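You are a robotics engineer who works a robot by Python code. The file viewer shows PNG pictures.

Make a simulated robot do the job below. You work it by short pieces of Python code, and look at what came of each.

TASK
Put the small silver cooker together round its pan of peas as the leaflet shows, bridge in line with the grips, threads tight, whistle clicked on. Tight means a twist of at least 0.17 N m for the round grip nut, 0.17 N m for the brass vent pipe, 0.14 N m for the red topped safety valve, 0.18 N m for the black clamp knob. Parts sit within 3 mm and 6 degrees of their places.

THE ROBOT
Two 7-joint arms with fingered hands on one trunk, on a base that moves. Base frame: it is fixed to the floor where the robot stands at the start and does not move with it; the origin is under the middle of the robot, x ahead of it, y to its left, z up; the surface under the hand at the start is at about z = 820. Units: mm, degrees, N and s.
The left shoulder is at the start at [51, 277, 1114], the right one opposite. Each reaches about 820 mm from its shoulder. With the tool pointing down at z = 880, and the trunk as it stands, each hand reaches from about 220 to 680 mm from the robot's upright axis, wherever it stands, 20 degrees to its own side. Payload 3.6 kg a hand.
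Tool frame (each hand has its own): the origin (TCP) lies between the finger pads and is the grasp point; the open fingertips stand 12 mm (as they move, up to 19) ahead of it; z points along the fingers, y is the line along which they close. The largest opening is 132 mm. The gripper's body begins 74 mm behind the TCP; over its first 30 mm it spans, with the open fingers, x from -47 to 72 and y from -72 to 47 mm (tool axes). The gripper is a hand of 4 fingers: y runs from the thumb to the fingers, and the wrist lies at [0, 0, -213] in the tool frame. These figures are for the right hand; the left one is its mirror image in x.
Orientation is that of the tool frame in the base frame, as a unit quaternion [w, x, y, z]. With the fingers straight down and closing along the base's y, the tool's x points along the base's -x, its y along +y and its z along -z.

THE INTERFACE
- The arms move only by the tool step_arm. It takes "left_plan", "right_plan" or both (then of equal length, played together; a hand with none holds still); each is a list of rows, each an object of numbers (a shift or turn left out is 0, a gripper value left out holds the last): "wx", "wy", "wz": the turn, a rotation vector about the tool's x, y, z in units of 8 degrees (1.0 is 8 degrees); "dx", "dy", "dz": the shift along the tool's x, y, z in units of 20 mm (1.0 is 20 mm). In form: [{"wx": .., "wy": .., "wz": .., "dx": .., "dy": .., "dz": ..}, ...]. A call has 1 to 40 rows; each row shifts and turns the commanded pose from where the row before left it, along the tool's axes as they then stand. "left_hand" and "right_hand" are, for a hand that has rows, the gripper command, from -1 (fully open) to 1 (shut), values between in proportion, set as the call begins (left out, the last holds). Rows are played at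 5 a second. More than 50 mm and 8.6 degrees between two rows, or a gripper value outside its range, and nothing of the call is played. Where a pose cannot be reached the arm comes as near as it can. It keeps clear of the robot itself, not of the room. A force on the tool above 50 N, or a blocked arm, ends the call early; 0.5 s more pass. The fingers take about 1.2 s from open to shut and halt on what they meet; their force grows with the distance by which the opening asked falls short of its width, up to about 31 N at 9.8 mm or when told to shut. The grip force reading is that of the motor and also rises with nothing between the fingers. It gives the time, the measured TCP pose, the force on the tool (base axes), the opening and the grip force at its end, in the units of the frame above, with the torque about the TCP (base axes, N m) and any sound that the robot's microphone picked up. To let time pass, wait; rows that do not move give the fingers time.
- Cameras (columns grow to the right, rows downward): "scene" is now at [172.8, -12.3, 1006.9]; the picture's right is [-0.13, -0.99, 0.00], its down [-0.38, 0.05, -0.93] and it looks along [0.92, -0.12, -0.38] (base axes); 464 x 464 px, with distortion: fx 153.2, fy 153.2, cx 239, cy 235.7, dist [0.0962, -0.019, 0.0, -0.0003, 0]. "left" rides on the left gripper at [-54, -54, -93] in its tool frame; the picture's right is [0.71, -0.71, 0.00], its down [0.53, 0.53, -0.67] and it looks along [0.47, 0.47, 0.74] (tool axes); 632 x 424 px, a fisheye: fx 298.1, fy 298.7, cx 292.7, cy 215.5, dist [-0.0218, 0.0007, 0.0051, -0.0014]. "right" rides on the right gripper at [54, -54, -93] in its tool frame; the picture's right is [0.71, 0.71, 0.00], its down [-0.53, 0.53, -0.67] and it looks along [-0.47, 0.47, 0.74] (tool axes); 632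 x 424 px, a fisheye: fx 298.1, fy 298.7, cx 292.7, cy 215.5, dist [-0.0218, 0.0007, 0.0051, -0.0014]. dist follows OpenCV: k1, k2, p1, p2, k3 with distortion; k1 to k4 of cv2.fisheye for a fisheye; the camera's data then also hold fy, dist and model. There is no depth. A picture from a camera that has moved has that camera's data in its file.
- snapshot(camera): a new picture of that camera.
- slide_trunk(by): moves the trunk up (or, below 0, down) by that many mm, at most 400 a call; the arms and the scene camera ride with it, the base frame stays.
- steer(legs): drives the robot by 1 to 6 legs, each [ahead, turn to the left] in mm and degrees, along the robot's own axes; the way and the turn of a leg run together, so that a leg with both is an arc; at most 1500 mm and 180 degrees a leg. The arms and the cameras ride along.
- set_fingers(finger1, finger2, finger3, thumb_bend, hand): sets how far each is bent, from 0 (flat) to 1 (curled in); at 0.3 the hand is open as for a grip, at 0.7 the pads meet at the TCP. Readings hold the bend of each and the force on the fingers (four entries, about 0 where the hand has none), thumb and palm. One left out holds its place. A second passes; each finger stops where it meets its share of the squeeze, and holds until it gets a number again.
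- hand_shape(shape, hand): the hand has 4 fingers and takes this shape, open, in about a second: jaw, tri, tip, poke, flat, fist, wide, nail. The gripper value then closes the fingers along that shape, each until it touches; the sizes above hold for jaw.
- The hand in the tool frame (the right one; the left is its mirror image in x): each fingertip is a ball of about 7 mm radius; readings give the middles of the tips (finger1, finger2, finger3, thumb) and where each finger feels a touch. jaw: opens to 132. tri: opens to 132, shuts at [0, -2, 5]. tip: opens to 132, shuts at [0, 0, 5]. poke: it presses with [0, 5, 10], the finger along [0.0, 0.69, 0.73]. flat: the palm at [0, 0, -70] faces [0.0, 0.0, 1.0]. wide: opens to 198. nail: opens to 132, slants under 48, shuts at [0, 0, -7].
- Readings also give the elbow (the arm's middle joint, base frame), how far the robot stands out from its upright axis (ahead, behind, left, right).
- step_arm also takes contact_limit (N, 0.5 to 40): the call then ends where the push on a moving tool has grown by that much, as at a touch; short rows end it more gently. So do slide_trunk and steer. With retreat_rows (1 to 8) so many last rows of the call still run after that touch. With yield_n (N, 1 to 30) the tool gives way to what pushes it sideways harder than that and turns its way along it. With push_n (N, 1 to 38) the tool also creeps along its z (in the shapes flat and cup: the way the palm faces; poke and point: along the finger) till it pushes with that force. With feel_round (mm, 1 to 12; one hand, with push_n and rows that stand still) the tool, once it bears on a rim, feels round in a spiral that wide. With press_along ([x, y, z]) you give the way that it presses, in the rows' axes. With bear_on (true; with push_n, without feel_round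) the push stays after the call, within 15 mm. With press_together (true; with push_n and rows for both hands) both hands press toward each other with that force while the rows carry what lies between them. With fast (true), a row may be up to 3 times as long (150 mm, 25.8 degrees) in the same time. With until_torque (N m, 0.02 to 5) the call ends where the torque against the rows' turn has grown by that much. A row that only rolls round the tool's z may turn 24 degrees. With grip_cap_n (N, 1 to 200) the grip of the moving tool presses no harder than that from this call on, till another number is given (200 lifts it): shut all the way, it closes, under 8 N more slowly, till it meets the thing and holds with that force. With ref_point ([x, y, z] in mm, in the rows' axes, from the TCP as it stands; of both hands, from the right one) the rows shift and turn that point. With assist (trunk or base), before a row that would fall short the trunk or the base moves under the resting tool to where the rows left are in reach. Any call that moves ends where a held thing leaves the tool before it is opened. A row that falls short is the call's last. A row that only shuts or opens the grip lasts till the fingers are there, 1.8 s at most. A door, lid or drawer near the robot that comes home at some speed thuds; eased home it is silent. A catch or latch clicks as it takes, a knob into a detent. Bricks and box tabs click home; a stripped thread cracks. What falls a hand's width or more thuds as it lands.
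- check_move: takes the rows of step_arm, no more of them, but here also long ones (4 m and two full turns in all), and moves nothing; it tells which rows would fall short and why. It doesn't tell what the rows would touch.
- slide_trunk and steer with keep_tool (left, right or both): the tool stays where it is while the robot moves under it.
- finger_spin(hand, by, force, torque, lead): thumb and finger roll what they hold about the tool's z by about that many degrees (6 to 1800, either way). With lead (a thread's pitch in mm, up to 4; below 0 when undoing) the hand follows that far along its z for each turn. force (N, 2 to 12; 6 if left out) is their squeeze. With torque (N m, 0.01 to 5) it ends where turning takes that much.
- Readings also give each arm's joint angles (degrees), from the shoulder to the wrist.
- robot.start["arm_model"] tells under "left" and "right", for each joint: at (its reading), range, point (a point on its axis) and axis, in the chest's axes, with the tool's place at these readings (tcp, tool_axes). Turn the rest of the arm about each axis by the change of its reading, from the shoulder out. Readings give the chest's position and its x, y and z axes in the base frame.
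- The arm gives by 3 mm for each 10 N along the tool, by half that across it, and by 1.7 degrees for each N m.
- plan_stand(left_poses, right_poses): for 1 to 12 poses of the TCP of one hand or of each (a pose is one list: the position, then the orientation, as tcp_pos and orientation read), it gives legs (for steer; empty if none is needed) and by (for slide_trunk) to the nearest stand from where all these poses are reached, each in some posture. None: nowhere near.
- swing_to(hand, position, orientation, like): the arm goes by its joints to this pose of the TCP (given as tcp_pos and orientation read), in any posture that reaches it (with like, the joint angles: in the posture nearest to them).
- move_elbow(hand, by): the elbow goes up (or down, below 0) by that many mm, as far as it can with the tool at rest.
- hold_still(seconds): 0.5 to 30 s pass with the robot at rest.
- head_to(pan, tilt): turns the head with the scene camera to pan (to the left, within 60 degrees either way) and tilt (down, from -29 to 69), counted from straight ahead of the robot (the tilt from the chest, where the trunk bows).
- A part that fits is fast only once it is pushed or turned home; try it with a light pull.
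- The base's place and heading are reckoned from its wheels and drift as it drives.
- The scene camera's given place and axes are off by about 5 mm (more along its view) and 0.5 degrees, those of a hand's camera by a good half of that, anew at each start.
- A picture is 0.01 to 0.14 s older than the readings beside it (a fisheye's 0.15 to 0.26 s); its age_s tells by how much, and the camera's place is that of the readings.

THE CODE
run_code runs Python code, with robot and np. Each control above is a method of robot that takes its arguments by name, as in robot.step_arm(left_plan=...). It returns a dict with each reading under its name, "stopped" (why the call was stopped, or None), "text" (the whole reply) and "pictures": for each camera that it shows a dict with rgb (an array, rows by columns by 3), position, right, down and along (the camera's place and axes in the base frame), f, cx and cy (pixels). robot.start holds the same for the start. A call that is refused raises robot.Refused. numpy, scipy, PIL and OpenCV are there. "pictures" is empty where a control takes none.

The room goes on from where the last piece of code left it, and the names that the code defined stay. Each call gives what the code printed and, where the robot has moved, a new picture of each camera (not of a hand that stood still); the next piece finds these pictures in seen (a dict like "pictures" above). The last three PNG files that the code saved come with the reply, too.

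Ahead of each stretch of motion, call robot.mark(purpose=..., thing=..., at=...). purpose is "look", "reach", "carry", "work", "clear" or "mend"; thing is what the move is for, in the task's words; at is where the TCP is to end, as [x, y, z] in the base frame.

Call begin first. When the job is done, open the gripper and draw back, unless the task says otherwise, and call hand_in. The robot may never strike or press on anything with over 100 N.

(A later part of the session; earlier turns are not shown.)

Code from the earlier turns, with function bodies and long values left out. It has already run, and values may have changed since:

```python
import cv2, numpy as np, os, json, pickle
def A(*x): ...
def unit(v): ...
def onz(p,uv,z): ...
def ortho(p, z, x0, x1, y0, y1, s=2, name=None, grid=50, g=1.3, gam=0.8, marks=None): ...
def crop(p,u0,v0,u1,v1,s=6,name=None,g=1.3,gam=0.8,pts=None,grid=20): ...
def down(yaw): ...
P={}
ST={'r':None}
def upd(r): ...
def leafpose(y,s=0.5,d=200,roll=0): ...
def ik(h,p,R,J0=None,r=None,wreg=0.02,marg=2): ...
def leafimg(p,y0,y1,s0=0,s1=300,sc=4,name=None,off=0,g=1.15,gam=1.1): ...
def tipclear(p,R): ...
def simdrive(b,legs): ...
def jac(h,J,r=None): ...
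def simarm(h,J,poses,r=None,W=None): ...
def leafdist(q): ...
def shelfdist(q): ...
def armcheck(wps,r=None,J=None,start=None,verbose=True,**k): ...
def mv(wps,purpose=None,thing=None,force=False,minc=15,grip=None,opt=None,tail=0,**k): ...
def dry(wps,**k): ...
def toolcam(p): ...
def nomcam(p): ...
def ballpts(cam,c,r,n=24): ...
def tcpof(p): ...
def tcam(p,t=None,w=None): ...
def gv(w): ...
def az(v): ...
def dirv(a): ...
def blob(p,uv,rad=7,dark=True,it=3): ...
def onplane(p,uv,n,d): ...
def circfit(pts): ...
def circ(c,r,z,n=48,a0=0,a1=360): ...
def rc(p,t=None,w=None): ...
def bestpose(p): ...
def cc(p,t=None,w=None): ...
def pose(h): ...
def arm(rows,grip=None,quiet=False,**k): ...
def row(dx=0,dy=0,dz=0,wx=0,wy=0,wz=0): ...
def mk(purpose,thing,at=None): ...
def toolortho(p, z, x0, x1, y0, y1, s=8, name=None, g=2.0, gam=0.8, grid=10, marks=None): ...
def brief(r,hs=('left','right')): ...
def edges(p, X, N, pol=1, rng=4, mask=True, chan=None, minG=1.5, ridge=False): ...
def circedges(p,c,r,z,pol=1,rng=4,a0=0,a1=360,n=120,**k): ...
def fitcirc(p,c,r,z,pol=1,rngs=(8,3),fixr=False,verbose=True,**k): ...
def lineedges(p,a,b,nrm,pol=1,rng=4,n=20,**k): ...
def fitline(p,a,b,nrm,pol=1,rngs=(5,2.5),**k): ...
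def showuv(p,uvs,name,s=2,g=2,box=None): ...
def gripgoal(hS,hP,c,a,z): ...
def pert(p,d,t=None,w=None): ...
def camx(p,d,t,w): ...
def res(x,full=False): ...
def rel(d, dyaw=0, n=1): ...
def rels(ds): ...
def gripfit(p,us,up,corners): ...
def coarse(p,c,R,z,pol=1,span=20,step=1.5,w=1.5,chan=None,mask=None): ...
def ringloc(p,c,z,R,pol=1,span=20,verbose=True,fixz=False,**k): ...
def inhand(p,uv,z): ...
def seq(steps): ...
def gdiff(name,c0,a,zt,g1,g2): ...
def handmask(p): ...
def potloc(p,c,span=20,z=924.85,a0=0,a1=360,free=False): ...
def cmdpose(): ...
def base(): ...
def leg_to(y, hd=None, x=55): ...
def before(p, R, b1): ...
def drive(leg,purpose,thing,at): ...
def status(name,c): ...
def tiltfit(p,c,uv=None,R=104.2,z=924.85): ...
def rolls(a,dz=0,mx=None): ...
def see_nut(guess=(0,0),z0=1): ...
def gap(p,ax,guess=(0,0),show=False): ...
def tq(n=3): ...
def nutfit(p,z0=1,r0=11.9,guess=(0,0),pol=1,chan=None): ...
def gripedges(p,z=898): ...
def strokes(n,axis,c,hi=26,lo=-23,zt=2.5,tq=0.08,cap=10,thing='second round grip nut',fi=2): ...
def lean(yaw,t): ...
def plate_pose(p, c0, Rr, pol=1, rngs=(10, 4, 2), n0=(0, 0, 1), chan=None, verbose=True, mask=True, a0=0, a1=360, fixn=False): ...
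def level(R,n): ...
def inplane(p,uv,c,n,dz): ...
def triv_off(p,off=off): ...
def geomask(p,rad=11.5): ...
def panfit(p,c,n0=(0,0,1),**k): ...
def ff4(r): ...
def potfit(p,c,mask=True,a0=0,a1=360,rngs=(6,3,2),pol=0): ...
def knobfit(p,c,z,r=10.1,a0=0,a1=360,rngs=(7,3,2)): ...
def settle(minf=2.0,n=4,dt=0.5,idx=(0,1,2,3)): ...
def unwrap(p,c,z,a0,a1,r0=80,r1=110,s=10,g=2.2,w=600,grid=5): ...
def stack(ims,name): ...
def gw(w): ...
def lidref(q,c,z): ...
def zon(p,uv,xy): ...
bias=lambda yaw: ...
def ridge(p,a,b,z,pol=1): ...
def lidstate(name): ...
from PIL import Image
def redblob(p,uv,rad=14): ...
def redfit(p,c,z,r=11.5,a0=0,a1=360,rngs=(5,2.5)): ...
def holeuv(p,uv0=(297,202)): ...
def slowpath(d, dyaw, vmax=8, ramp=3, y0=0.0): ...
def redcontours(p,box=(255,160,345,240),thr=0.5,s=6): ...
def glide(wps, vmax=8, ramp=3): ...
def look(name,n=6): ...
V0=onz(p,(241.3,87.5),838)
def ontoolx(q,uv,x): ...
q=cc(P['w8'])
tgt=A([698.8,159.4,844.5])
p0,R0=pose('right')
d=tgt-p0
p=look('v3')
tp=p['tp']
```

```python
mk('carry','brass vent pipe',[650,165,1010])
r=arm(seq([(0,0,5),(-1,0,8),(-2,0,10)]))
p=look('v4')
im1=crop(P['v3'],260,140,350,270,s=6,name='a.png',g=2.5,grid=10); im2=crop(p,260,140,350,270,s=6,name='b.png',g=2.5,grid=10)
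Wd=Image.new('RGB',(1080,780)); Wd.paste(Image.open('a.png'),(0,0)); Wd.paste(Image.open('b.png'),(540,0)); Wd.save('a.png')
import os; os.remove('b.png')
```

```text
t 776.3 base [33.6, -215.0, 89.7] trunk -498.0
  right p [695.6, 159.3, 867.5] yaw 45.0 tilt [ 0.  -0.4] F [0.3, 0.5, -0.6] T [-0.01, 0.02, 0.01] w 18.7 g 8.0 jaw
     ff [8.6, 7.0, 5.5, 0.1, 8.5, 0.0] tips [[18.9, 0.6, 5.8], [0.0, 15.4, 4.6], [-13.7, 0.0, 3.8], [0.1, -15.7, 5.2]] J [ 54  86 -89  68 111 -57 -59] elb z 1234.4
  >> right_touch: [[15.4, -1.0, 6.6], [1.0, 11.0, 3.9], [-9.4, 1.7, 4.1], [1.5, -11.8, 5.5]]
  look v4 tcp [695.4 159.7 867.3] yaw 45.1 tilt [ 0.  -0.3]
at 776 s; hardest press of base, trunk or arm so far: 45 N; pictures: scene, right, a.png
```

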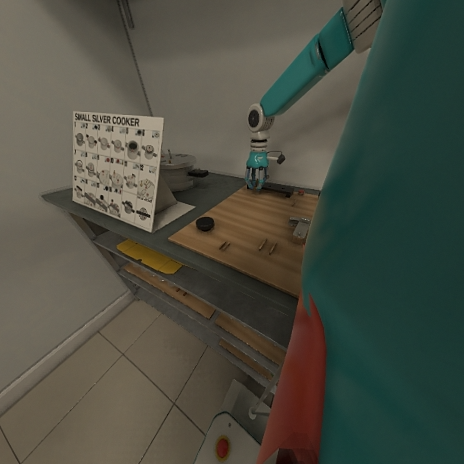

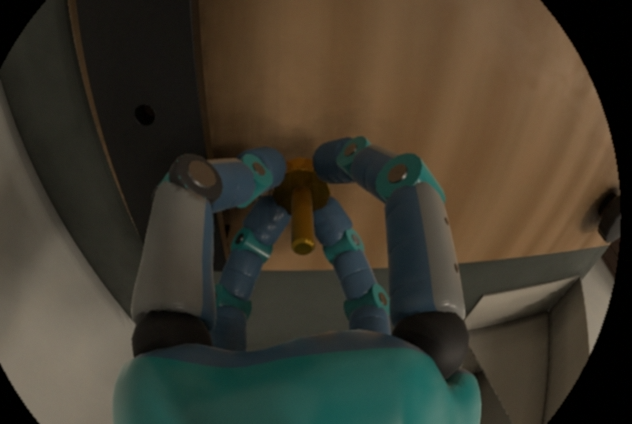

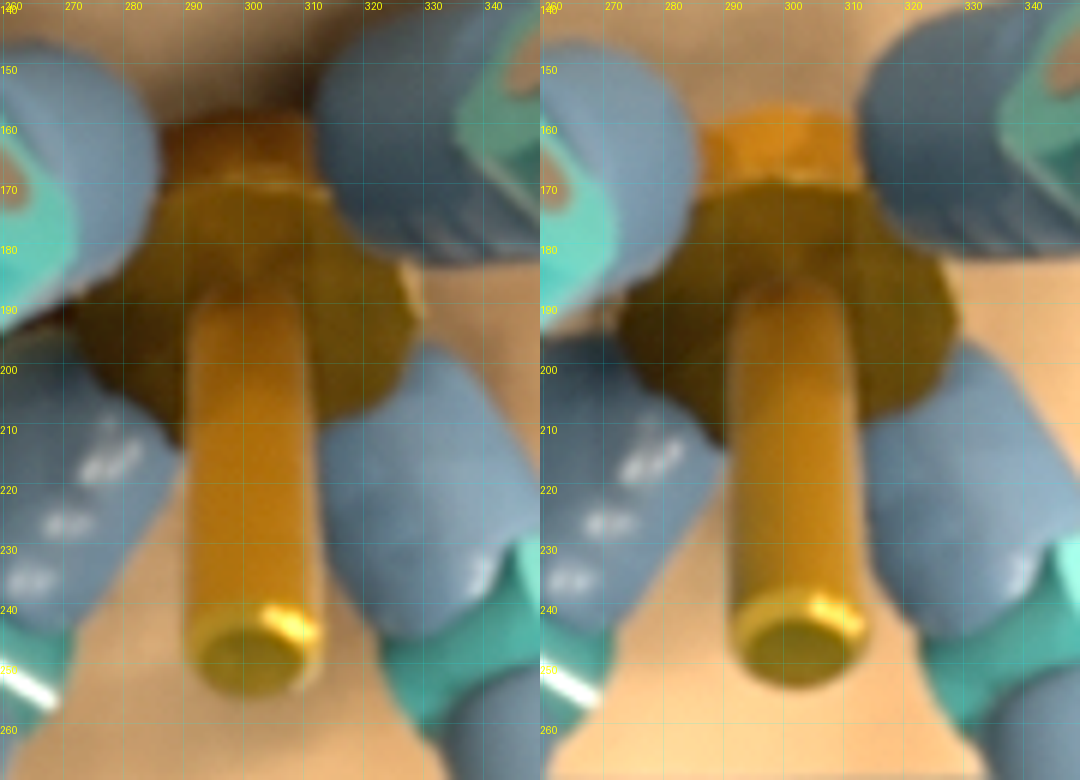

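```python
wps=[(A([688,160,900]),down(52)),(A([650,170,1012]),down(130))]
dry(wps)
mk('carry','brass vent pipe',[650,170,1012])
r=arm(glide(wps,vmax=15,ramp=2))
if not r['stopped']:
    leg,b1=leg_to(205,x=38); print(leg,b1)
    r=drive(leg,'carry','brass vent pipe',[646,590,1012])
    r=upd(robot.hold_still(seconds=0.5))
    p=look('v5')
    crop(p,0,0,632,424,s=2,name='a.png',g=1.6,grid=100)
```

```text
clear: shelf 133 leaflet arm 143 hand 109 | elbow z 1242..1294 end [ 613. -109. 1294.] J [  66.   98.  -81.   84.  105.  -75. -132.] err 0.0
every row is in reach
t 779.8 base [33.6, -215.0, 89.8] trunk -498.0
  right p [650.1, 170.7, 1009.1] yaw 130.1 tilt [0.2 0.2] F [1.0, 0.0, 0.1] T [0.03, 0.0, -0.01] w 17.8 g 7.9 jaw
     ff [9.3, 7.4, 4.8, 0.0, 9.1, 0.0] tips [[17.6, 0.7, 5.0], [0.0, 15.4, 4.6], [-13.5, 0.0, 4.3], [-0.3, -16.0, 6.6]] J [  63   98  -78   85  105  -74 -131] elb z 1293.9
  >> right_touch: [[13.3, -1.4, 6.2], [1.3, 10.8, 5.4], [-8.9, 0.8, 3.2], [-0.3, -11.8, 5.3]]
[420.0, -0.8004390843169347] [ 38.   204.98  89.  ]
t 782.9 base [41.8, 196.7, 88.3] trunk -501.0
  right p [663.6, 574.8, 1009.1] yaw 128.9 tilt [-0.   0.3] F [0.7, 0.9, -0.2] T [0.0, -0.03, 0.01] w 17.8 g 7.6 jaw
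     ff [8.9, 7.7, 3.6, 0.0, 9.2, 0.0] tips [[17.6, 0.7, 5.0], [0.0, 15.4, 4.6], [-13.5, 0.0, 4.3], [-0.2, -15.6, 4.1]] J [  63   98  -78   85  105  -74 -132] elb z 1294.8
  >> right_touch: [[14.1, -0.3, 4.5], [0.2, 12.6, 4.8], [-10.0, 0.7, 3.6], [1.4, -12.3, 5.0]]
  look v5 tcp [ 663.9  574.4 1009.1] yaw 129.0 tilt [-0.1  0.3]
at 783 s; hardest press of base, trunk or arm so far: 45 N; pictures: scene, right, left, a.png
```

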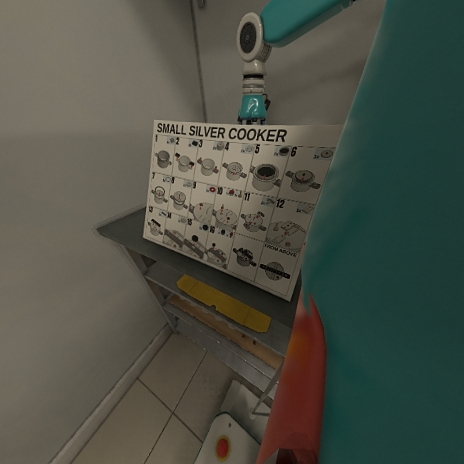

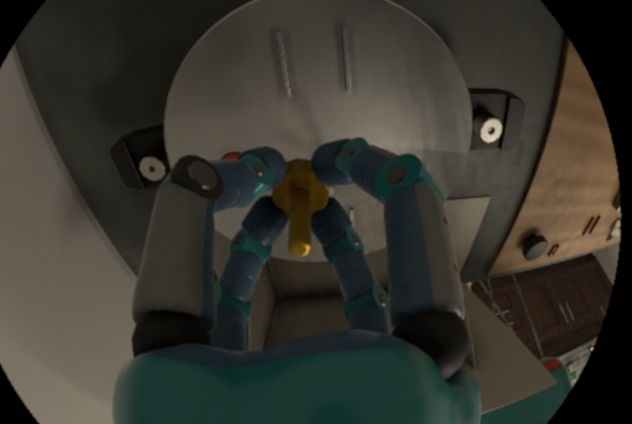

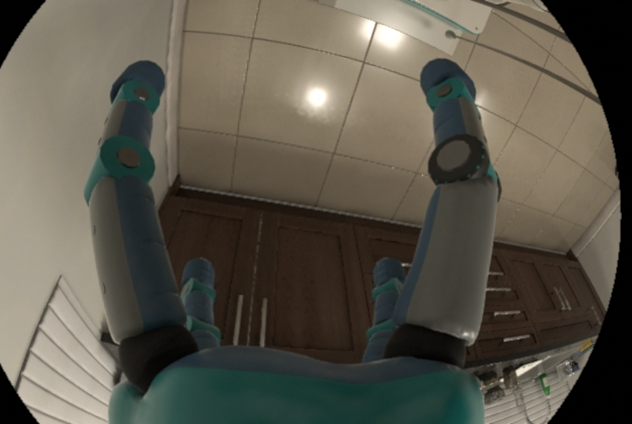

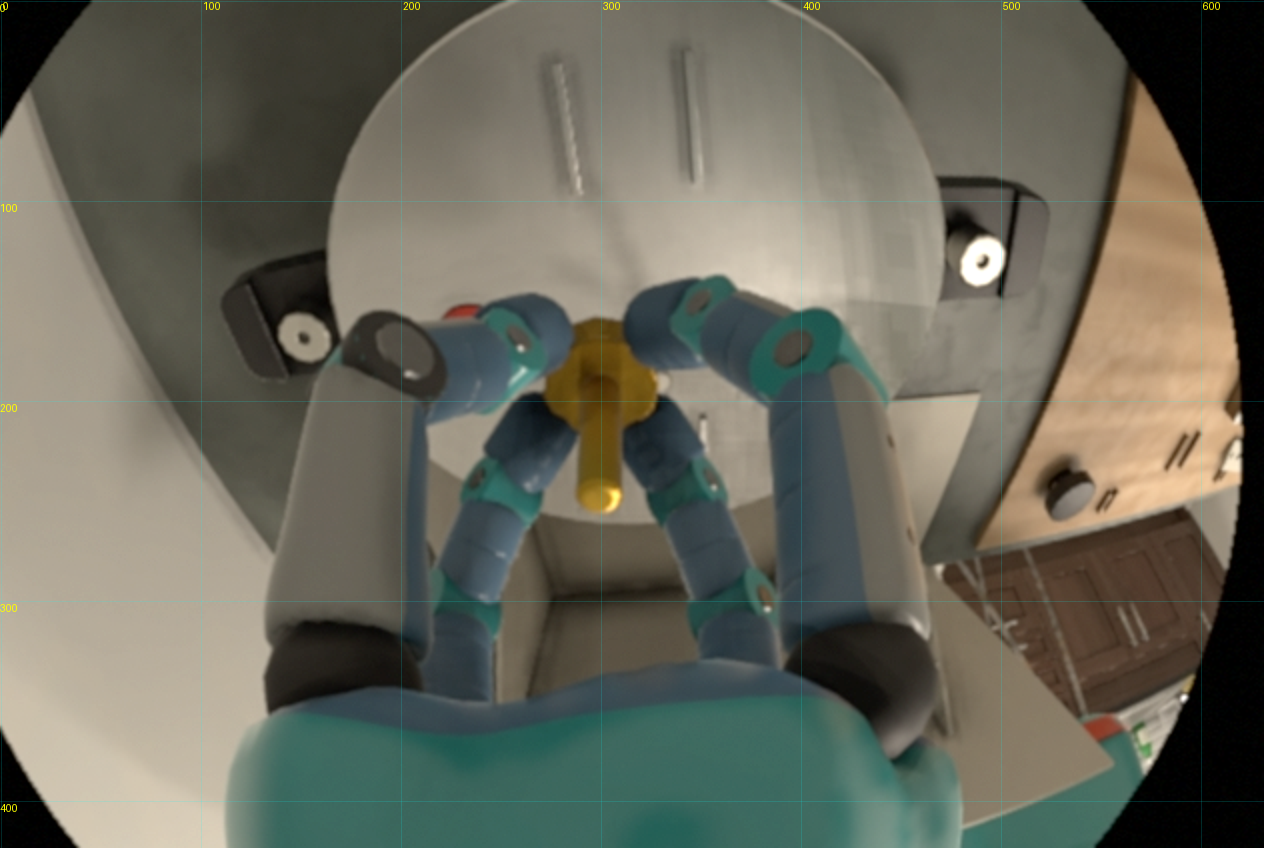

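```python
p=P['v5']
c,n=plate_pose(p,A([645,557,934]),108.1,pol=0,mask=geomask(p),fixn=True)
n1=onz(p,(151.5,168.5),911); n2=onz(p,(490.3,130.2),911); ax=az(n1-n2); print(n1,n2,ax)
NIP=c+60*dirv(ax); print(NIP)
HV=A([2.0,-0.3,13.7])
Rt=down(131)
tgt=A([NIP[0],NIP[1],943+28])-Rt@HV
wps=[(A([650,600,1003]),Rt),(tgt,Rt)]
mk('carry','brass vent pipe',tgt)
r=arm(glide(wps,vmax=12,ramp=2)+[row()]*2)
p=look('v6')
crop(p,240,90,360,270,s=6,name='a.png',g=1.8,grid=10)
c,n=plate_pose(p,c,108.1,pol=0,mask=geomask(p),fixn=True)
ortho(p,936,NIP[0]-25,NIP[0]+25,NIP[1]-25,NIP[1]+25,s=16,name='b.png',grid=5,g=1.6)
```

```text
disc centre [640.96 558.35 934.5 ] tilt [ 0. -0.] n 63 med 0.07 | in tool [-1.63 28.03 74.6 ]
[633.41 697.31 911.  ] [645.8 416.  911. ] 92.52170694927746
[638.32 618.29 934.5 ]
t 785.8 base [41.8, 196.6, 88.3] trunk -501.0
  right p [638.1, 621.9, 984.5] yaw 131.0 tilt [-0.2  0.2] F [-0.7, 0.4, 0.5] T [0.02, -0.01, -0.03] w 17.7 g 7.9 jaw
     ff [8.9, 7.4, 3.9, 0.0, 9.0, 0.0] tips [[18.1, -0.6, 6.6], [0.0, 15.4, 4.6], [-13.5, 0.0, 4.3], [-0.2, -15.6, 4.1]] J [  64   88  -77   79  102  -74 -130] elb z 1272.4
  >> left_mean force: [0.26, 0.12, -0.32]
  >> right_mean force: [0.07, -0.05, -0.57]
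  >> right_touch: [[14.2, -0.7, 5.0], [1.1, 12.2, 4.6], [-10.7, 1.0, 4.8], [1.2, -12.1, 4.5]]
  look v6 tcp [637.7 620.3 985.4] yaw 131.0 tilt [-0.1  0.2]
  disc centre [640.6  558.95 935.64] tilt [-0.  0.] n 54 med 0.07 | in tool [48.42 38.04 49.56]
at 786 s; hardest press of base, trunk or arm so far: 45 N; pictures: scene, right, a.png, b.png
```

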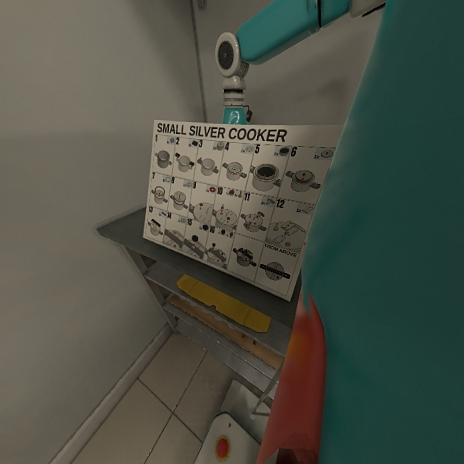

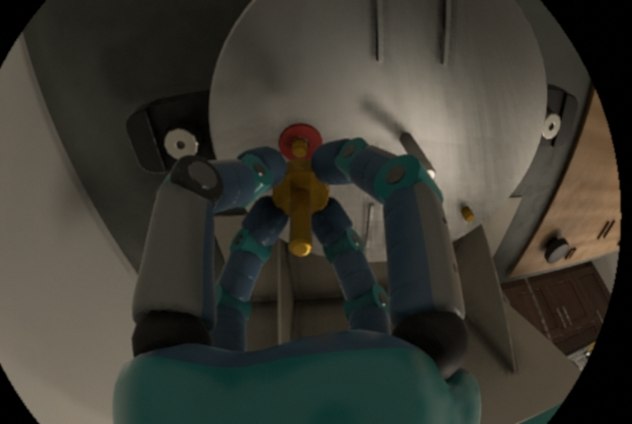

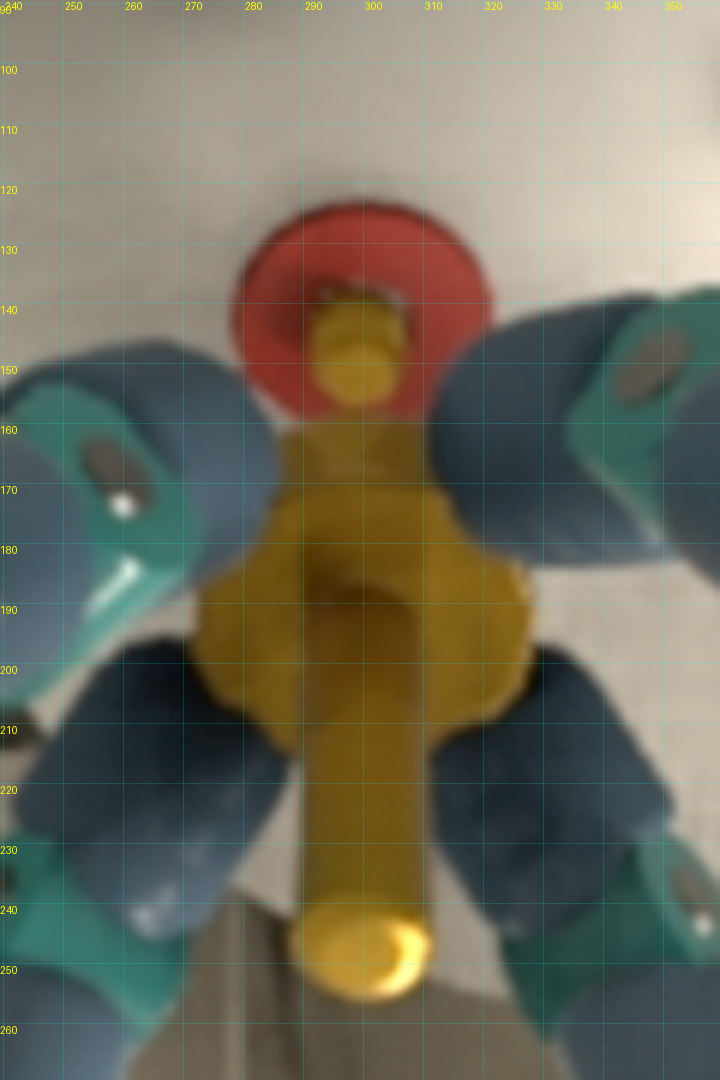

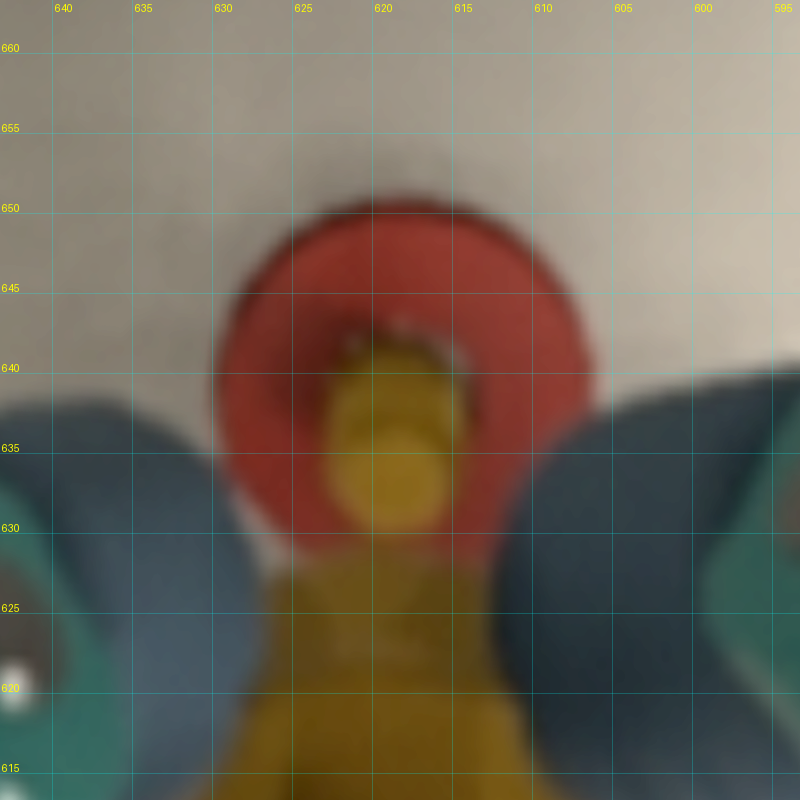

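```python
p=P['v6']
pts=[(299,170.3),(290,171),(309,171),(272,194),(273,200),(328.5,191),(327.5,199),(325,206),(278,207),(325,183.5),(275,185.5)]
for z in (3.7,4.7,5.7):
    q=np.array([inhand(p,uv,z) for uv in pts]); print(z,circfit(q[:,:2]))
print('bottom near',inhand(p,(299,158.3),13.7),' top',inhand(p,(300,250.5),-26.3))
for z in (943.5,944.6): print('nipple',onz(p,(299.2,151.8),z), p['tR'].T@(onz(p,(299.2,151.8),z)-p['tp']))
print('v3 top',inhand(P['v3'],(301.2,250.3),-26.3))
```

```text
3.7 (array([ 2.11,  0.06, 11.95]), np.float64(0.32088796220320426))
4.7 (array([ 1.59,  0.63, 12.07]), np.float64(0.32413570184289986))
5.7 (array([ 1.06,  1.2 , 12.19]), np.float64(0.32738344148259085))
bottom near [ 9.87 -8.53 13.7 ]  top [  0.58   0.44 -26.3 ]
nipple [637.65 618.65 943.5 ] [ 1.38  1.1  41.9 ]
nipple [638.28 618.63 944.6 ] [ 1.8   0.64 40.8 ]
v3 top [  0.94   0.66 -26.3 ]
at 786 s; hardest press of base, trunk or arm so far: 45 N; pictures: none, as the robot has not moved
```

```python
from scipy.spatial.transform import Rotation as Ro
def upright(R,a):
    # smallest turn of R so that tool-frame axis a points straight down
    w=R@unit(A(a)); v=np.cross(w,A([0,0,-1.])); s=np.linalg.norm(v)
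    return Ro.from_rotvec(v/max(s,1e-9)*np.arcsin(s)).as_matrix()@R
p=P['v6']; HV=A([1.7,0.1,13.7]); NIP=A([638.0,618.65,944.0]); C6=A([640.6,558.95,935.64])
p0,R0=p['tp'],p['tR']
Rt=upright(R0,[1.0,-0.25,40])
tgt=NIP+A([0,0,3.5])-Rt@HV
pm,Rm=pose('right')
mk('carry','brass vent pipe',tgt)
r=arm(glide([(tgt+(pm-p0),Rt)],vmax=7,ramp=2)+[row()]*2,contact_limit=2.5)
p=look('v7')
c,n=plate_pose(p,C6,108.1,pol=0,mask=geomask(p),fixn=True)
print('bore',p['tp']+p['tR']@HV,'nipple by lid',NIP+c-C6)
ortho(p,937,NIP[0]-25,NIP[0]+25,NIP[1]-25,NIP[1]+25,s=16,name='b.png',grid=5,g=1.8)
crop(p,240,120,360,270,s=6,name='a.png',g=1.8,grid=10)
```

```text
t 787.9 base [41.8, 196.6, 88.2] trunk -501.0
  right p [637.2, 618.5, 959.6] yaw 131.0 tilt [-1.2  0.8] F [-0.6, -0.5, -1.1] T [-0.02, -0.01, -0.01] w 17.7 g 7.7 jaw
     ff [8.9, 7.2, 3.7, 0.1, 8.9, 0.0] tips [[18.1, -0.6, 6.6], [0.4, 15.3, 5.3], [-13.5, 0.0, 4.3], [-0.2, -15.6, 4.1]] J [  61   88  -77   78  103  -71 -131] elb z 1260.7
  >> left_mean force: [-0.02, -0.12, -0.13]
  >> right_mean force: [0.11, -0.21, -0.57]
  >> right_touch: [[13.9, -1.7, 5.3], [1.0, 12.1, 5.1], [-9.8, 1.0, 4.8], [0.6, -12.5, 5.3]]
  look v7 tcp [637.8 618.2 960.1] yaw 131.0 tilt [-1.1  0.8]
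  disc centre [641.4  557.74 935.03] tilt [0. 0.] n 56 med 0.17 | in tool [48.55 36.81 24.22]
bore [638.57 617.03 946.41] nipple by lid [638.8  617.44 943.39]
at 788 s; hardest press of base, trunk or arm so far: 45 N; pictures: scene, right, b.png, a.png
```

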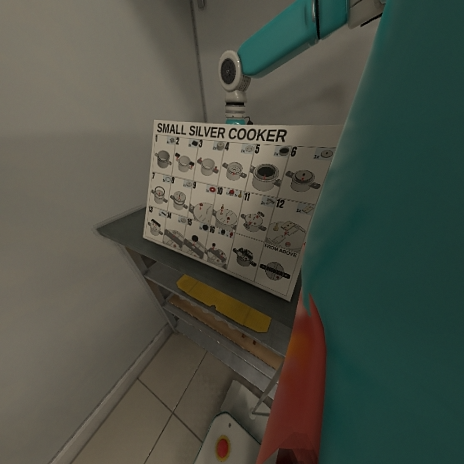

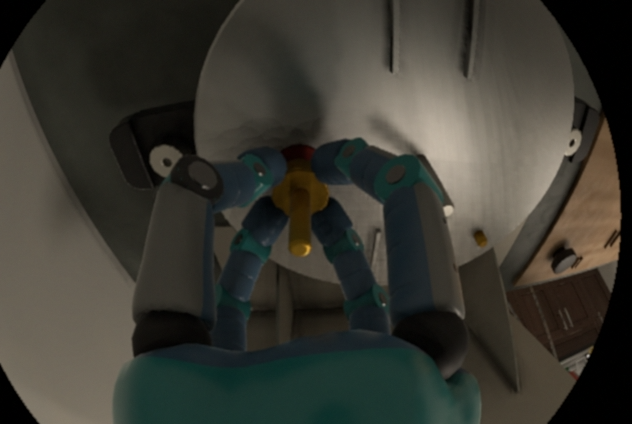

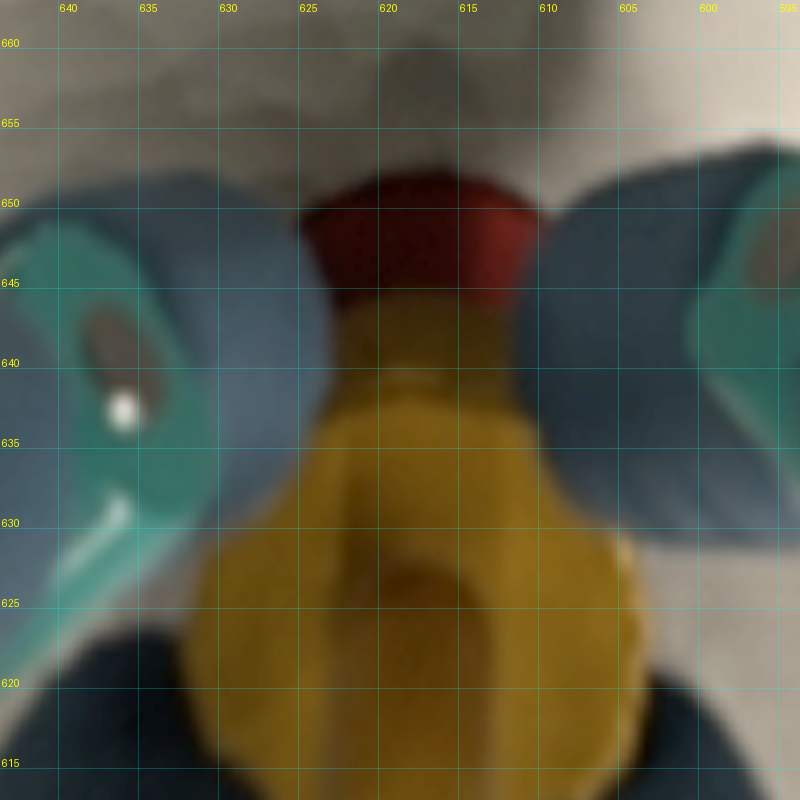

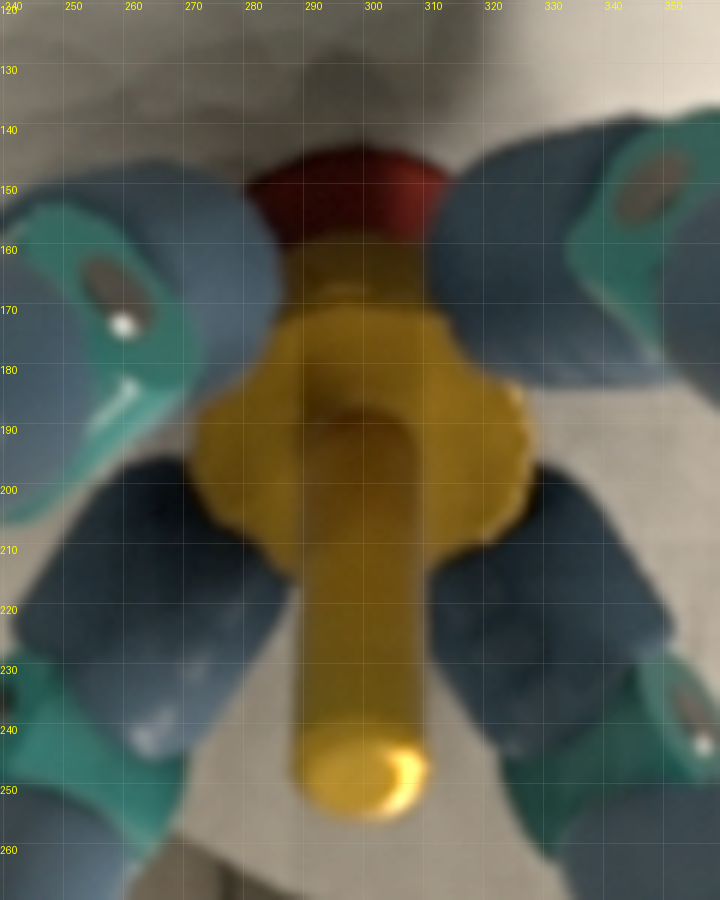

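```python
mk('carry','brass vent pipe',[638,618.5,953])
r=arm(seq([(0.2,0.3,-1)]+[(0,0,-1)]*9),contact_limit=2.5)
r=upd(robot.hold_still(seconds=0.5))
p=look('v8')
crop(p,240,120,360,270,s=6,name='a.png',g=1.8,grid=10)
brief(r,'right')
```

```text
t 790.7 base [41.8, 196.6, 88.2] trunk -501.0
  right p [637.2, 618.8, 952.2] yaw 131.0 tilt [-1.2  0.8] F [0.0, -0.1, 1.7] T [-0.01, -0.07, 0.01] w 17.8 g 8.0 jaw
     ff [9.7, 7.6, 4.3, 0.0, 9.5, 0.1] tips [[18.0, -0.1, 5.4], [-0.7, 16.4, 6.2], [-13.5, 0.0, 4.3], [-0.5, -14.2, 5.5]] J [  60   87  -77   78  102  -70 -131] elb z 1258.4
  >> right_touch: [[13.5, -0.8, 4.8], [0.8, 11.6, 3.6], [-10.1, 0.9, 3.8], [-0.4, -11.2, 5.2]]
  >> stopped in row 10 (right hand): the force on the tool changed by as much as was asked; the commanded pose now lies on the row's line, as far along as the tool got
  look v8 tcp [637.5 619.2 952.5] yaw 131.0 tilt [-1.   0.8]
t 791.2 base [41.8, 196.6, 88.2] trunk -501.0
  right p [637.1, 618.8, 952.1] yaw 131.0 tilt [-0.9  0.8] F [-0.2, -0.3, 1.2] T [-0.01, -0.05, -0.05] w 18.9 g 7.3 jaw
     ff [9.3, 7.2, 4.4, 0.0, 8.9, 0.0] tips [[18.0, -0.1, 5.4], [0.1, 16.8, 5.5], [-13.5, 0.0, 4.3], [-0.5, -14.2, 5.5]] J [  60   87  -77   78  102  -70 -131] elb z 1258.4
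  >> left_mean force: [-0.05, 0.2, -0.24]
  >> right_mean force: [0.0, -0.37, 1.47]
  >> right_touch: [[13.9, -1.6, 5.0], [0.9, 12.2, 3.7], [-10.4, 0.4, 4.2], [-0.1, -11.3, 4.9]]
at 791 s; hardest press of base, trunk or arm so far: 45 N; pictures: scene, right, a.png
```

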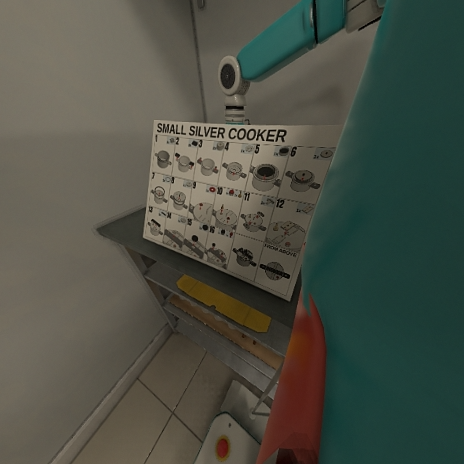

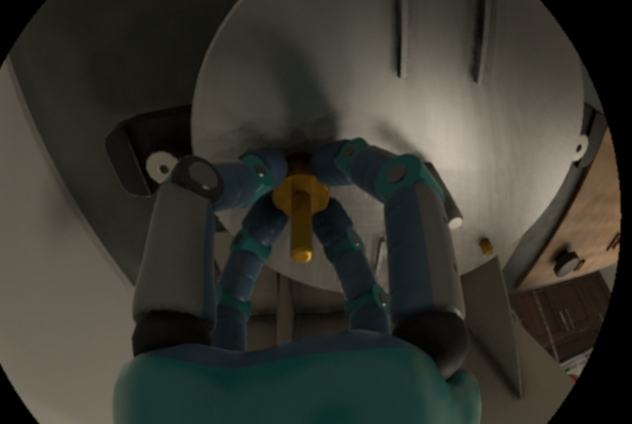

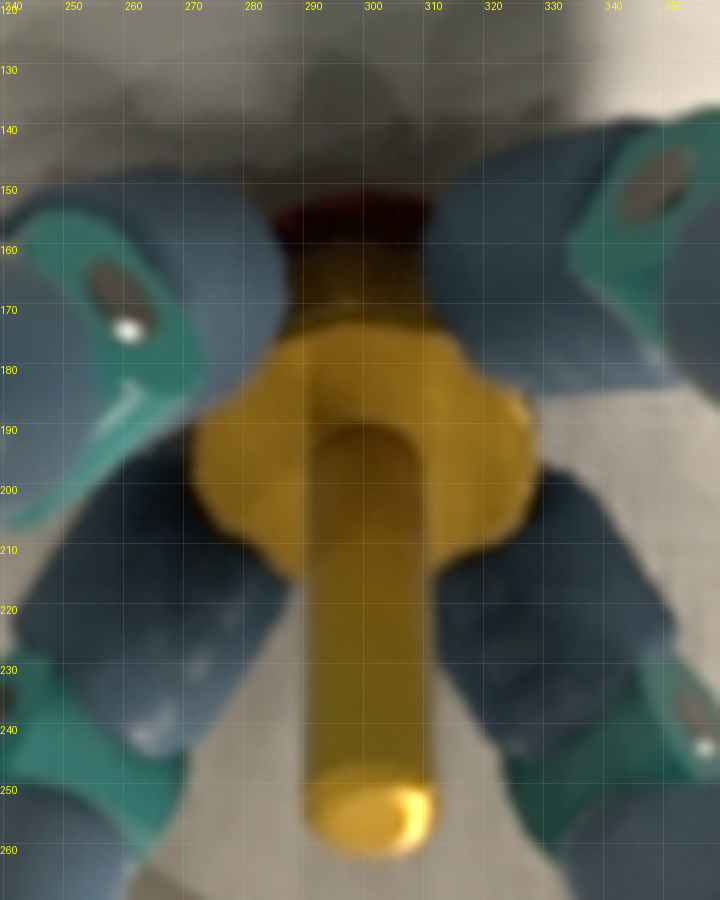

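```python
p=P['v8']
pts=[(299,173.5),(290,174),(309,174),(272,196),(273.5,203),(329,193),(328,201),(325,207),(278,208.5),(326,185.5),(275,187.5)]
q=np.array([inhand(p,uv,3.5) for uv in pts]); cb=circfit(q[:,:2])[0]; print(cb, inhand(p,(302,256.5),-27.5))
ref=[float(cb[0]),float(cb[1]),5.0]
p0,R0=pose('right')
a=np.degrees(Ro.from_matrix(R0.T@upright(R0,[0,0,1])).as_rotvec()); print(a)
mk('work','brass vent pipe',[638,618,951.5])
rows=[row(wx=a[0],wy=a[1],wz=6)]+[row(wz=8.0,dz=0.022)]*34
try:
    print(robot.check_move(right_plan=[row(wz=20)]*3,ref_point=ref)['text'][:300])
except Exception as e: print('ERR',e)
```

```text
[ 1.4   0.92 11.94] [ -0.21   2.22 -27.5 ]
[0.21 1.23 0.  ]
every row is in reach
right fingertips at the last pose, as now bent (base frame): [[632.0, 602.0, 946.0], [623.0, 625.0, 947.0], [643.0, 633.0, 947.0], [652.0, 614.0, 946.0]]
at 791 s; hardest press of base, trunk or arm so far: 45 N; pictures: scene
```

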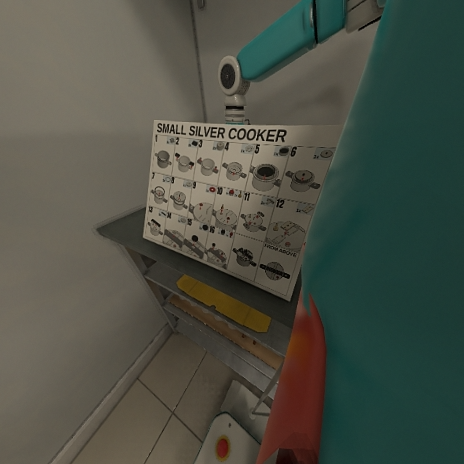

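```python
ref=[1.8,0.6,5.0]
mk('work','brass vent pipe',[638,618,951.5])
r=arm([row(wx=a[0],wy=a[1],wz=6,dz=0.3)]+[row(wz=12)]+[row(wz=18)]*14,ref_point=ref,until_torque=0.1)
r=upd(robot.hold_still(seconds=0.5)); brief(r,'right')
p=look('v9')
crop(p,240,120,360,270,s=6,name='a.png',g=1.8,grid=10)
```

```text
t 794.9 base [41.8, 196.6, 88.2] trunk -501.0
  right p [634.9, 617.6, 951.6] yaw -139.0 tilt [-0.1 -0. ] F [2.3, 1.1, 0.1] T [0.04, 0.03, 0.01] w 17.5 g 5.1 jaw
     ff [6.3, 6.8, 3.6, 0.1, 6.0, 0.0] tips [[17.3, 0.3, 4.8], [0.1, 16.8, 5.5], [-15.1, -0.7, 5.3], [-0.5, -14.2, 5.5]] J [ 66  87 -86  78 104 -68 140] elb z 1268.9
  >> right_touch: [[13.1, -0.5, 4.7], [0.9, 12.8, 4.4], [-10.1, 0.4, 2.6], [-0.4, -10.9, 4.0]]
t 795.4 base [41.8, 196.6, 88.2] trunk -501.0
  right p [634.9, 617.5, 951.6] yaw -139.0 tilt [-0.2 -0.1] F [1.1, 1.2, -0.2] T [0.05, 0.0, 0.01] w 17.4 g 7.6 jaw
     ff [6.8, 6.4, 3.7, 0.1, 6.0, 0.0] tips [[17.3, 0.3, 4.8], [0.1, 16.8, 5.5], [-15.1, -0.7, 5.3], [-0.5, -14.2, 5.5]] J [ 66  87 -86  78 104 -68 140] elb z 1271.9
  >> left_mean force: [-0.07, 0.05, -0.18]
  >> right_mean force: [1.65, 1.39, -0.65]
  >> right_touch: [[12.9, -1.5, 4.6], [1.2, 12.1, 3.9], [-10.2, -0.4, 2.1], [-1.4, -11.2, 5.1]]
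  look v9 tcp [635.6 617.9 951.4] yaw -139.0 tilt [-0.2 -0. ]
at 795 s; hardest press of base, trunk or arm so far: 45 N; pictures: scene, right, a.png
```

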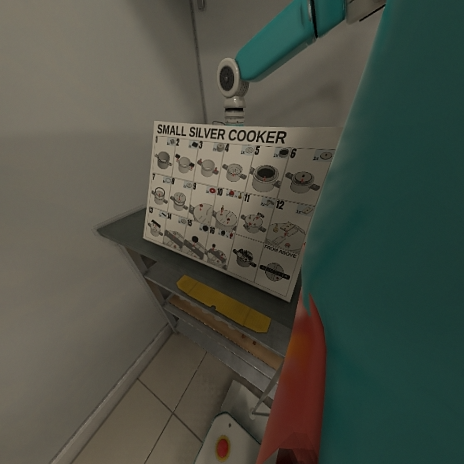

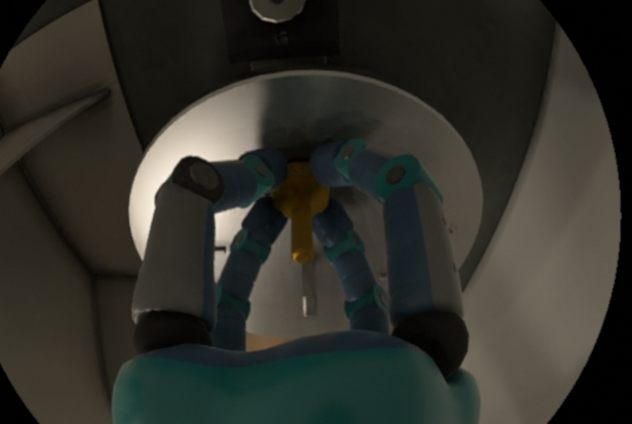

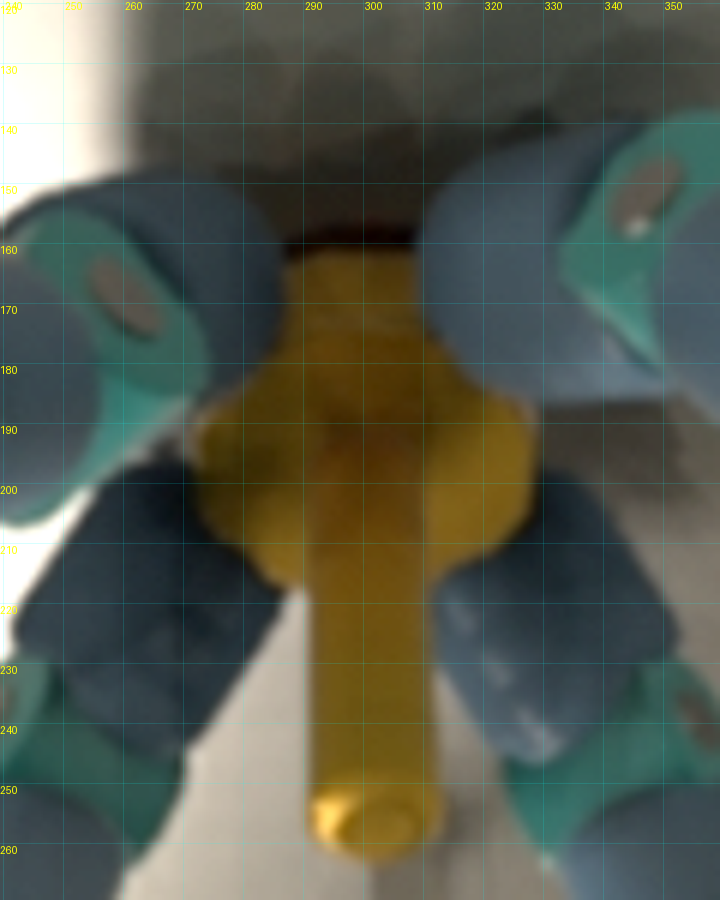

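```python
def backstroke(c,ang,wopen=30,dz=0.0,cap=8,n=3):
    p0,R0=pose('right'); d=A([c[0]-p0[0],c[1]-p0[1],-dz])
    r=arm([row()]+seq([tuple(d*0.5),tuple(d*0.5)]),grip=gv(wopen),quiet=True)
    if r['stopped']: print('stopped',r['stopped'])
    r=arm(rolls(-ang,mx=23),quiet=True)
    if r['stopped']: print('stopped',r['stopped']); return r
    r=arm([row()]*n,grip=1,grip_cap_n=cap,quiet=True)
    if ff4(r).min()<2: r=settle(2,n=2)
    brief(r,'right'); return r
def tipc(r=None):
    t=np.array((r or ST['r'])['right_fingertips']); return A([(t[0,0]+t[2,0])/2,(t[1,1]+t[3,1])/2,5.0])
def stroke(ang,tqlim=0.09,mx=18):
    ref=tipc()*A([0.8,0.8,1])
    r=arm([row(wz=mx/2)]+rolls(ang-mx/2,mx=mx),ref_point=[float(v) for v in ref],until_torque=tqlim)
    return r
VC=A([637.5,617.6])
mk('work','brass vent pipe',[637.5,617.6,951])
r=backstroke(VC,275,dz=0.6)
if not r['stopped']:
    r=stroke(275)
    r=upd(robot.hold_still(seconds=0.5)); print(r['right_mean force'],r['right_torque'])
    p=look('v10'); crop(p,240,120,360,270,s=6,name='a.png',g=1.8,grid=10)
```

```text
t 801.2 base [41.8, 196.6, 88.2] trunk -501.0
  right p [638.0, 615.9, 950.1] yaw 136.0 tilt [-0.2 -0.2] F [0.8, 0.8, 0.2] T [0.0, 0.0, -0.02] w 18.4 g 8.3 jaw
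     ff [6.7, 7.6, 7.4, 0.2, 8.7, 0.0] tips [[14.1, -0.4, 4.5], [0.4, 15.0, 5.4], [-17.2, -0.3, 4.7], [-0.7, -16.0, 5.3]] J [  58   86  -75   78  100  -71 -134] elb z 1252.7
  >> left_mean force: [0.02, 0.12, 0.2]
  >> right_mean force: [-0.06, 0.27, 0.2]
  >> right_touch: [[9.9, -1.0, 4.8], [1.3, 11.3, 5.0], [-13.1, 1.2, 5.3], [-1.0, -11.9, 5.3]]
t 804.9 base [41.8, 196.6, 88.2] trunk -501.0
  right p [638.0, 618.3, 949.8] yaw -139.1 tilt [-0.1 -0.4] F [1.9, -1.2, -0.8] T [0.01, -0.02, 0.04] w 18.2 g 8.3 jaw
     ff [7.6, 7.9, 7.4, 0.1, 7.7, 0.0] tips [[14.1, -0.4, 4.5], [0.4, 15.0, 5.4], [-17.2, -0.3, 4.7], [-0.7, -16.0, 5.3]] J [ 68  87 -89  78 105 -68 139] elb z 1268.2
  >> right_touch: [[9.7, -0.4, 5.1], [1.1, 11.4, 5.4], [-12.6, 1.2, 4.2], [-1.3, -11.4, 5.9]]
[1.67, -1.09, 0.29] [0.02, -0.03, 0.02]
  look v10 tcp [638.  617.9 949.7] yaw -138.9 tilt [-0.1 -0.4]
at 805 s; hardest press of base, trunk or arm so far: 45 N; pictures: scene, a.png
```

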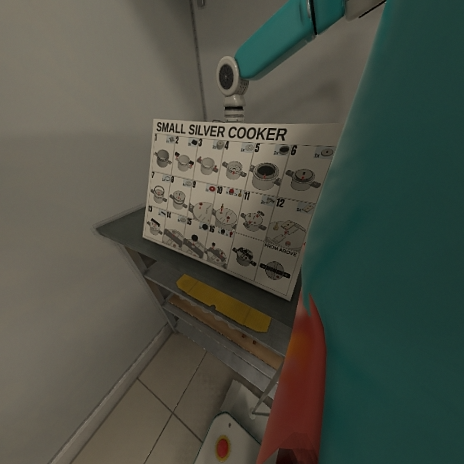

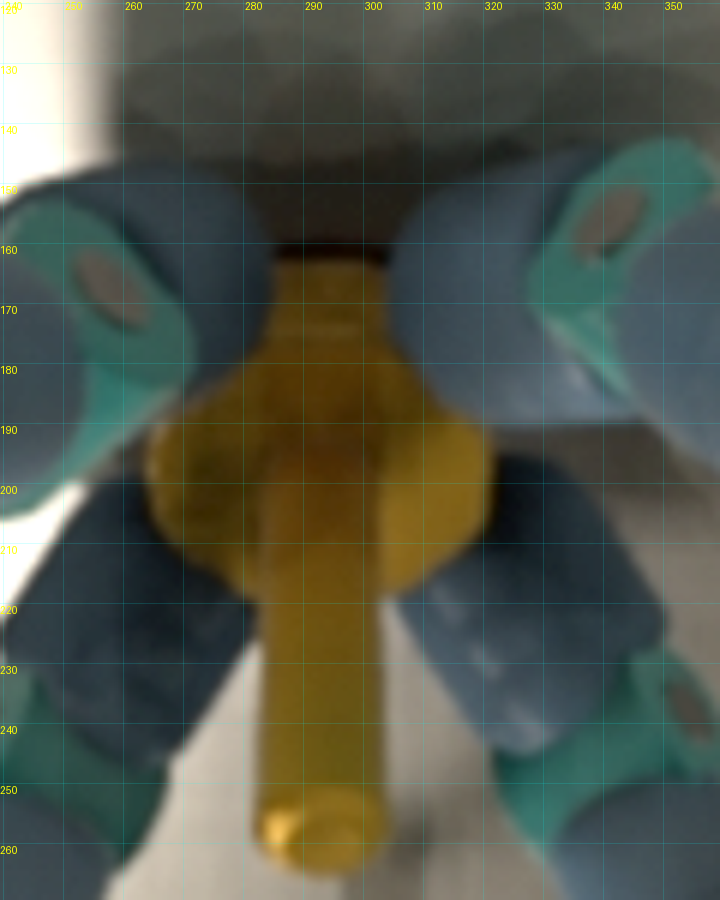

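```python
mk('work','brass vent pipe',[637.1,617.3,949.6])
r=backstroke(A([637.0,618.2]),275,dz=-0.2)
if not r['stopped']:
    r=stroke(275,mx=14)
    r=upd(robot.hold_still(seconds=0.5)); print(r['right_mean force'],r['right_torque'])
    p=look('v11'); crop(p,240,120,360,270,s=6,name='a.png',g=1.8,grid=10)
```

```text
t 811.4 base [41.8, 196.6, 88.2] trunk -501.0
  right p [637.9, 618.3, 950.3] yaw 136.3 tilt [-0.2 -0.2] F [-1.2, 1.5, -0.1] T [-0.01, 0.03, -0.05] w 17.2 g 5.4 jaw
     ff [4.7, 6.8, 5.9, 0.0, 6.2, 0.0] tips [[15.8, -0.2, 5.3], [-0.1, 17.4, 5.7], [-16.7, -0.8, 5.4], [0.1, -14.6, 4.7]] J [  59   86  -76   78  101  -71 -135] elb z 1253.6
  >> left_mean force: [0.12, -0.12, 0.23]
  >> right_mean force: [-0.71, 0.2, 0.26]
  >> right_touch: [[10.5, -1.1, 4.3], [1.3, 12.6, 6.1], [-12.0, 0.7, 5.2], [-1.3, -11.2, 4.8]]
t 816.1 base [41.8, 196.6, 88.2] trunk -501.0
  right p [636.3, 618.1, 949.5] yaw -139.1 tilt [-0.2 -0.5] F [2.3, -2.4, -0.3] T [-0.01, -0.05, 0.0] w 16.9 g 7.8 jaw
     ff [6.7, 8.6, 7.8, 0.0, 7.1, 0.0] tips [[15.8, -0.2, 5.3], [-0.3, 16.2, 5.3], [-16.3, 0.0, 4.9], [0.1, -14.6, 4.7]] J [ 67  86 -87  78 104 -68 140] elb z 1265.9
  >> right_touch: [[10.9, -0.7, 3.9], [1.5, 11.8, 5.3], [-12.0, -0.4, 3.9], [-0.9, -10.9, 4.5]]
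[1.84, -2.45, -0.04] [-0.01, -0.01, 0.06]
  look v11 tcp [636.1 618.1 949.6] yaw -139.1 tilt [-0.1 -0.5]
at 817 s; hardest press of base, trunk or arm so far: 45 N; pictures: scene, a.png
```

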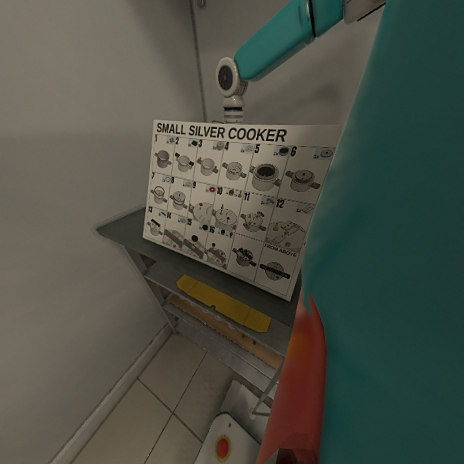

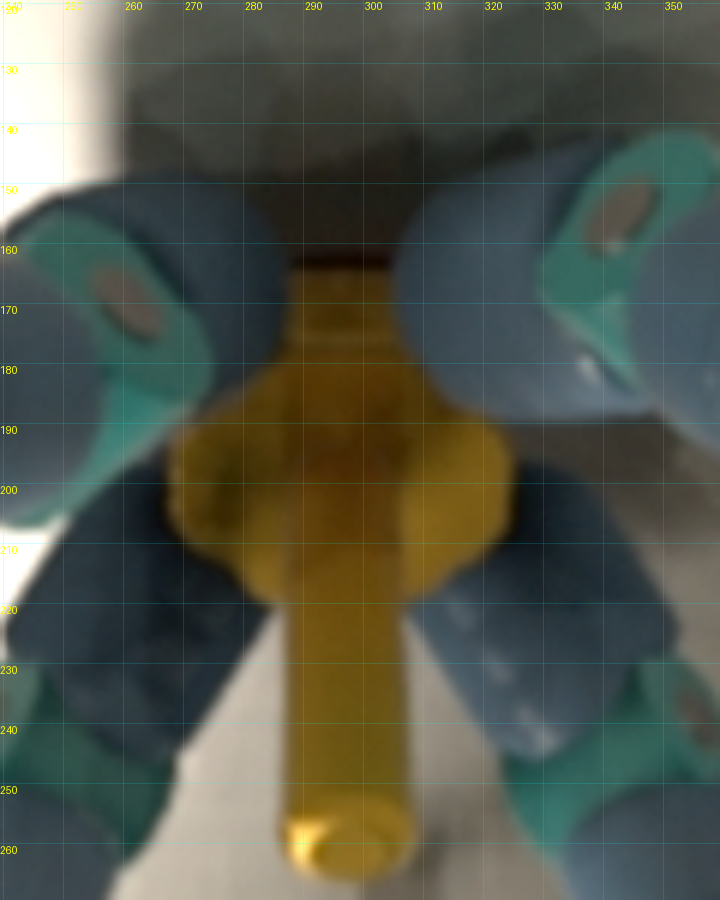

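```python
for nm,top in [('v9',(302.5,258.3)),('v10',(293.5,260.3)),('v11',(298.0,261.8))]:
    p=P[nm]
    c,n=plate_pose(p,A([640,557,935]),108.1,pol=0,mask=geomask(p),fixn=True,verbose=False)
    cen=c[:2]+60*dirv(92.6)[:2]
    print(nm,c,'top z',zon(p,top,cen)-c[2] if np.isscalar(zon(p,top,cen)) else zon(p,top,cen))
    im=p['rgb'].astype(float); u=int(top[0]-3)
    col=im[150:172,u-4:u+5].mean(1); print(np.round(col[:,0]).astype(int)); print(np.round(col[:,1]).astype(int))
```

```text
v9 [638.88 560.2  934.34] top z [637.25 620.11 983.11]
[12 12 13 13 13 14 12  9  6  5  6 13 23 30 33 35 36 36 37 37 37 38]
[10 10 10 10 10 10  8  5  2  1  2  6 14 21 23 24 24 25 25 25 25 26]
v10 [638.86 559.76 933.96] top z [636.63 619.67 981.48]
[11 11 11 12 12 12 13 13 12 10  7  5  6 15 25 28 28 29 30 31 31 32]
[10 10 10 10 10 10 10 10  9  8  4  2  3  9 17 19 19 19 20 20 21 22]
v11 [638.21 559.1  934.48] top z [636.15 619.   981.42]
[11 10 10 10 11 11 11 11 12 12 12 10  8  6 10 19 24 26 27 27 28 28]
[10 10 10 10 10 10 10 10 10  9  9  7  4  2  4 12 16 17 17 18 18 18]
at 817 s; hardest press of base, trunk or arm so far: 45 N; pictures: none, as the robot has not moved
```

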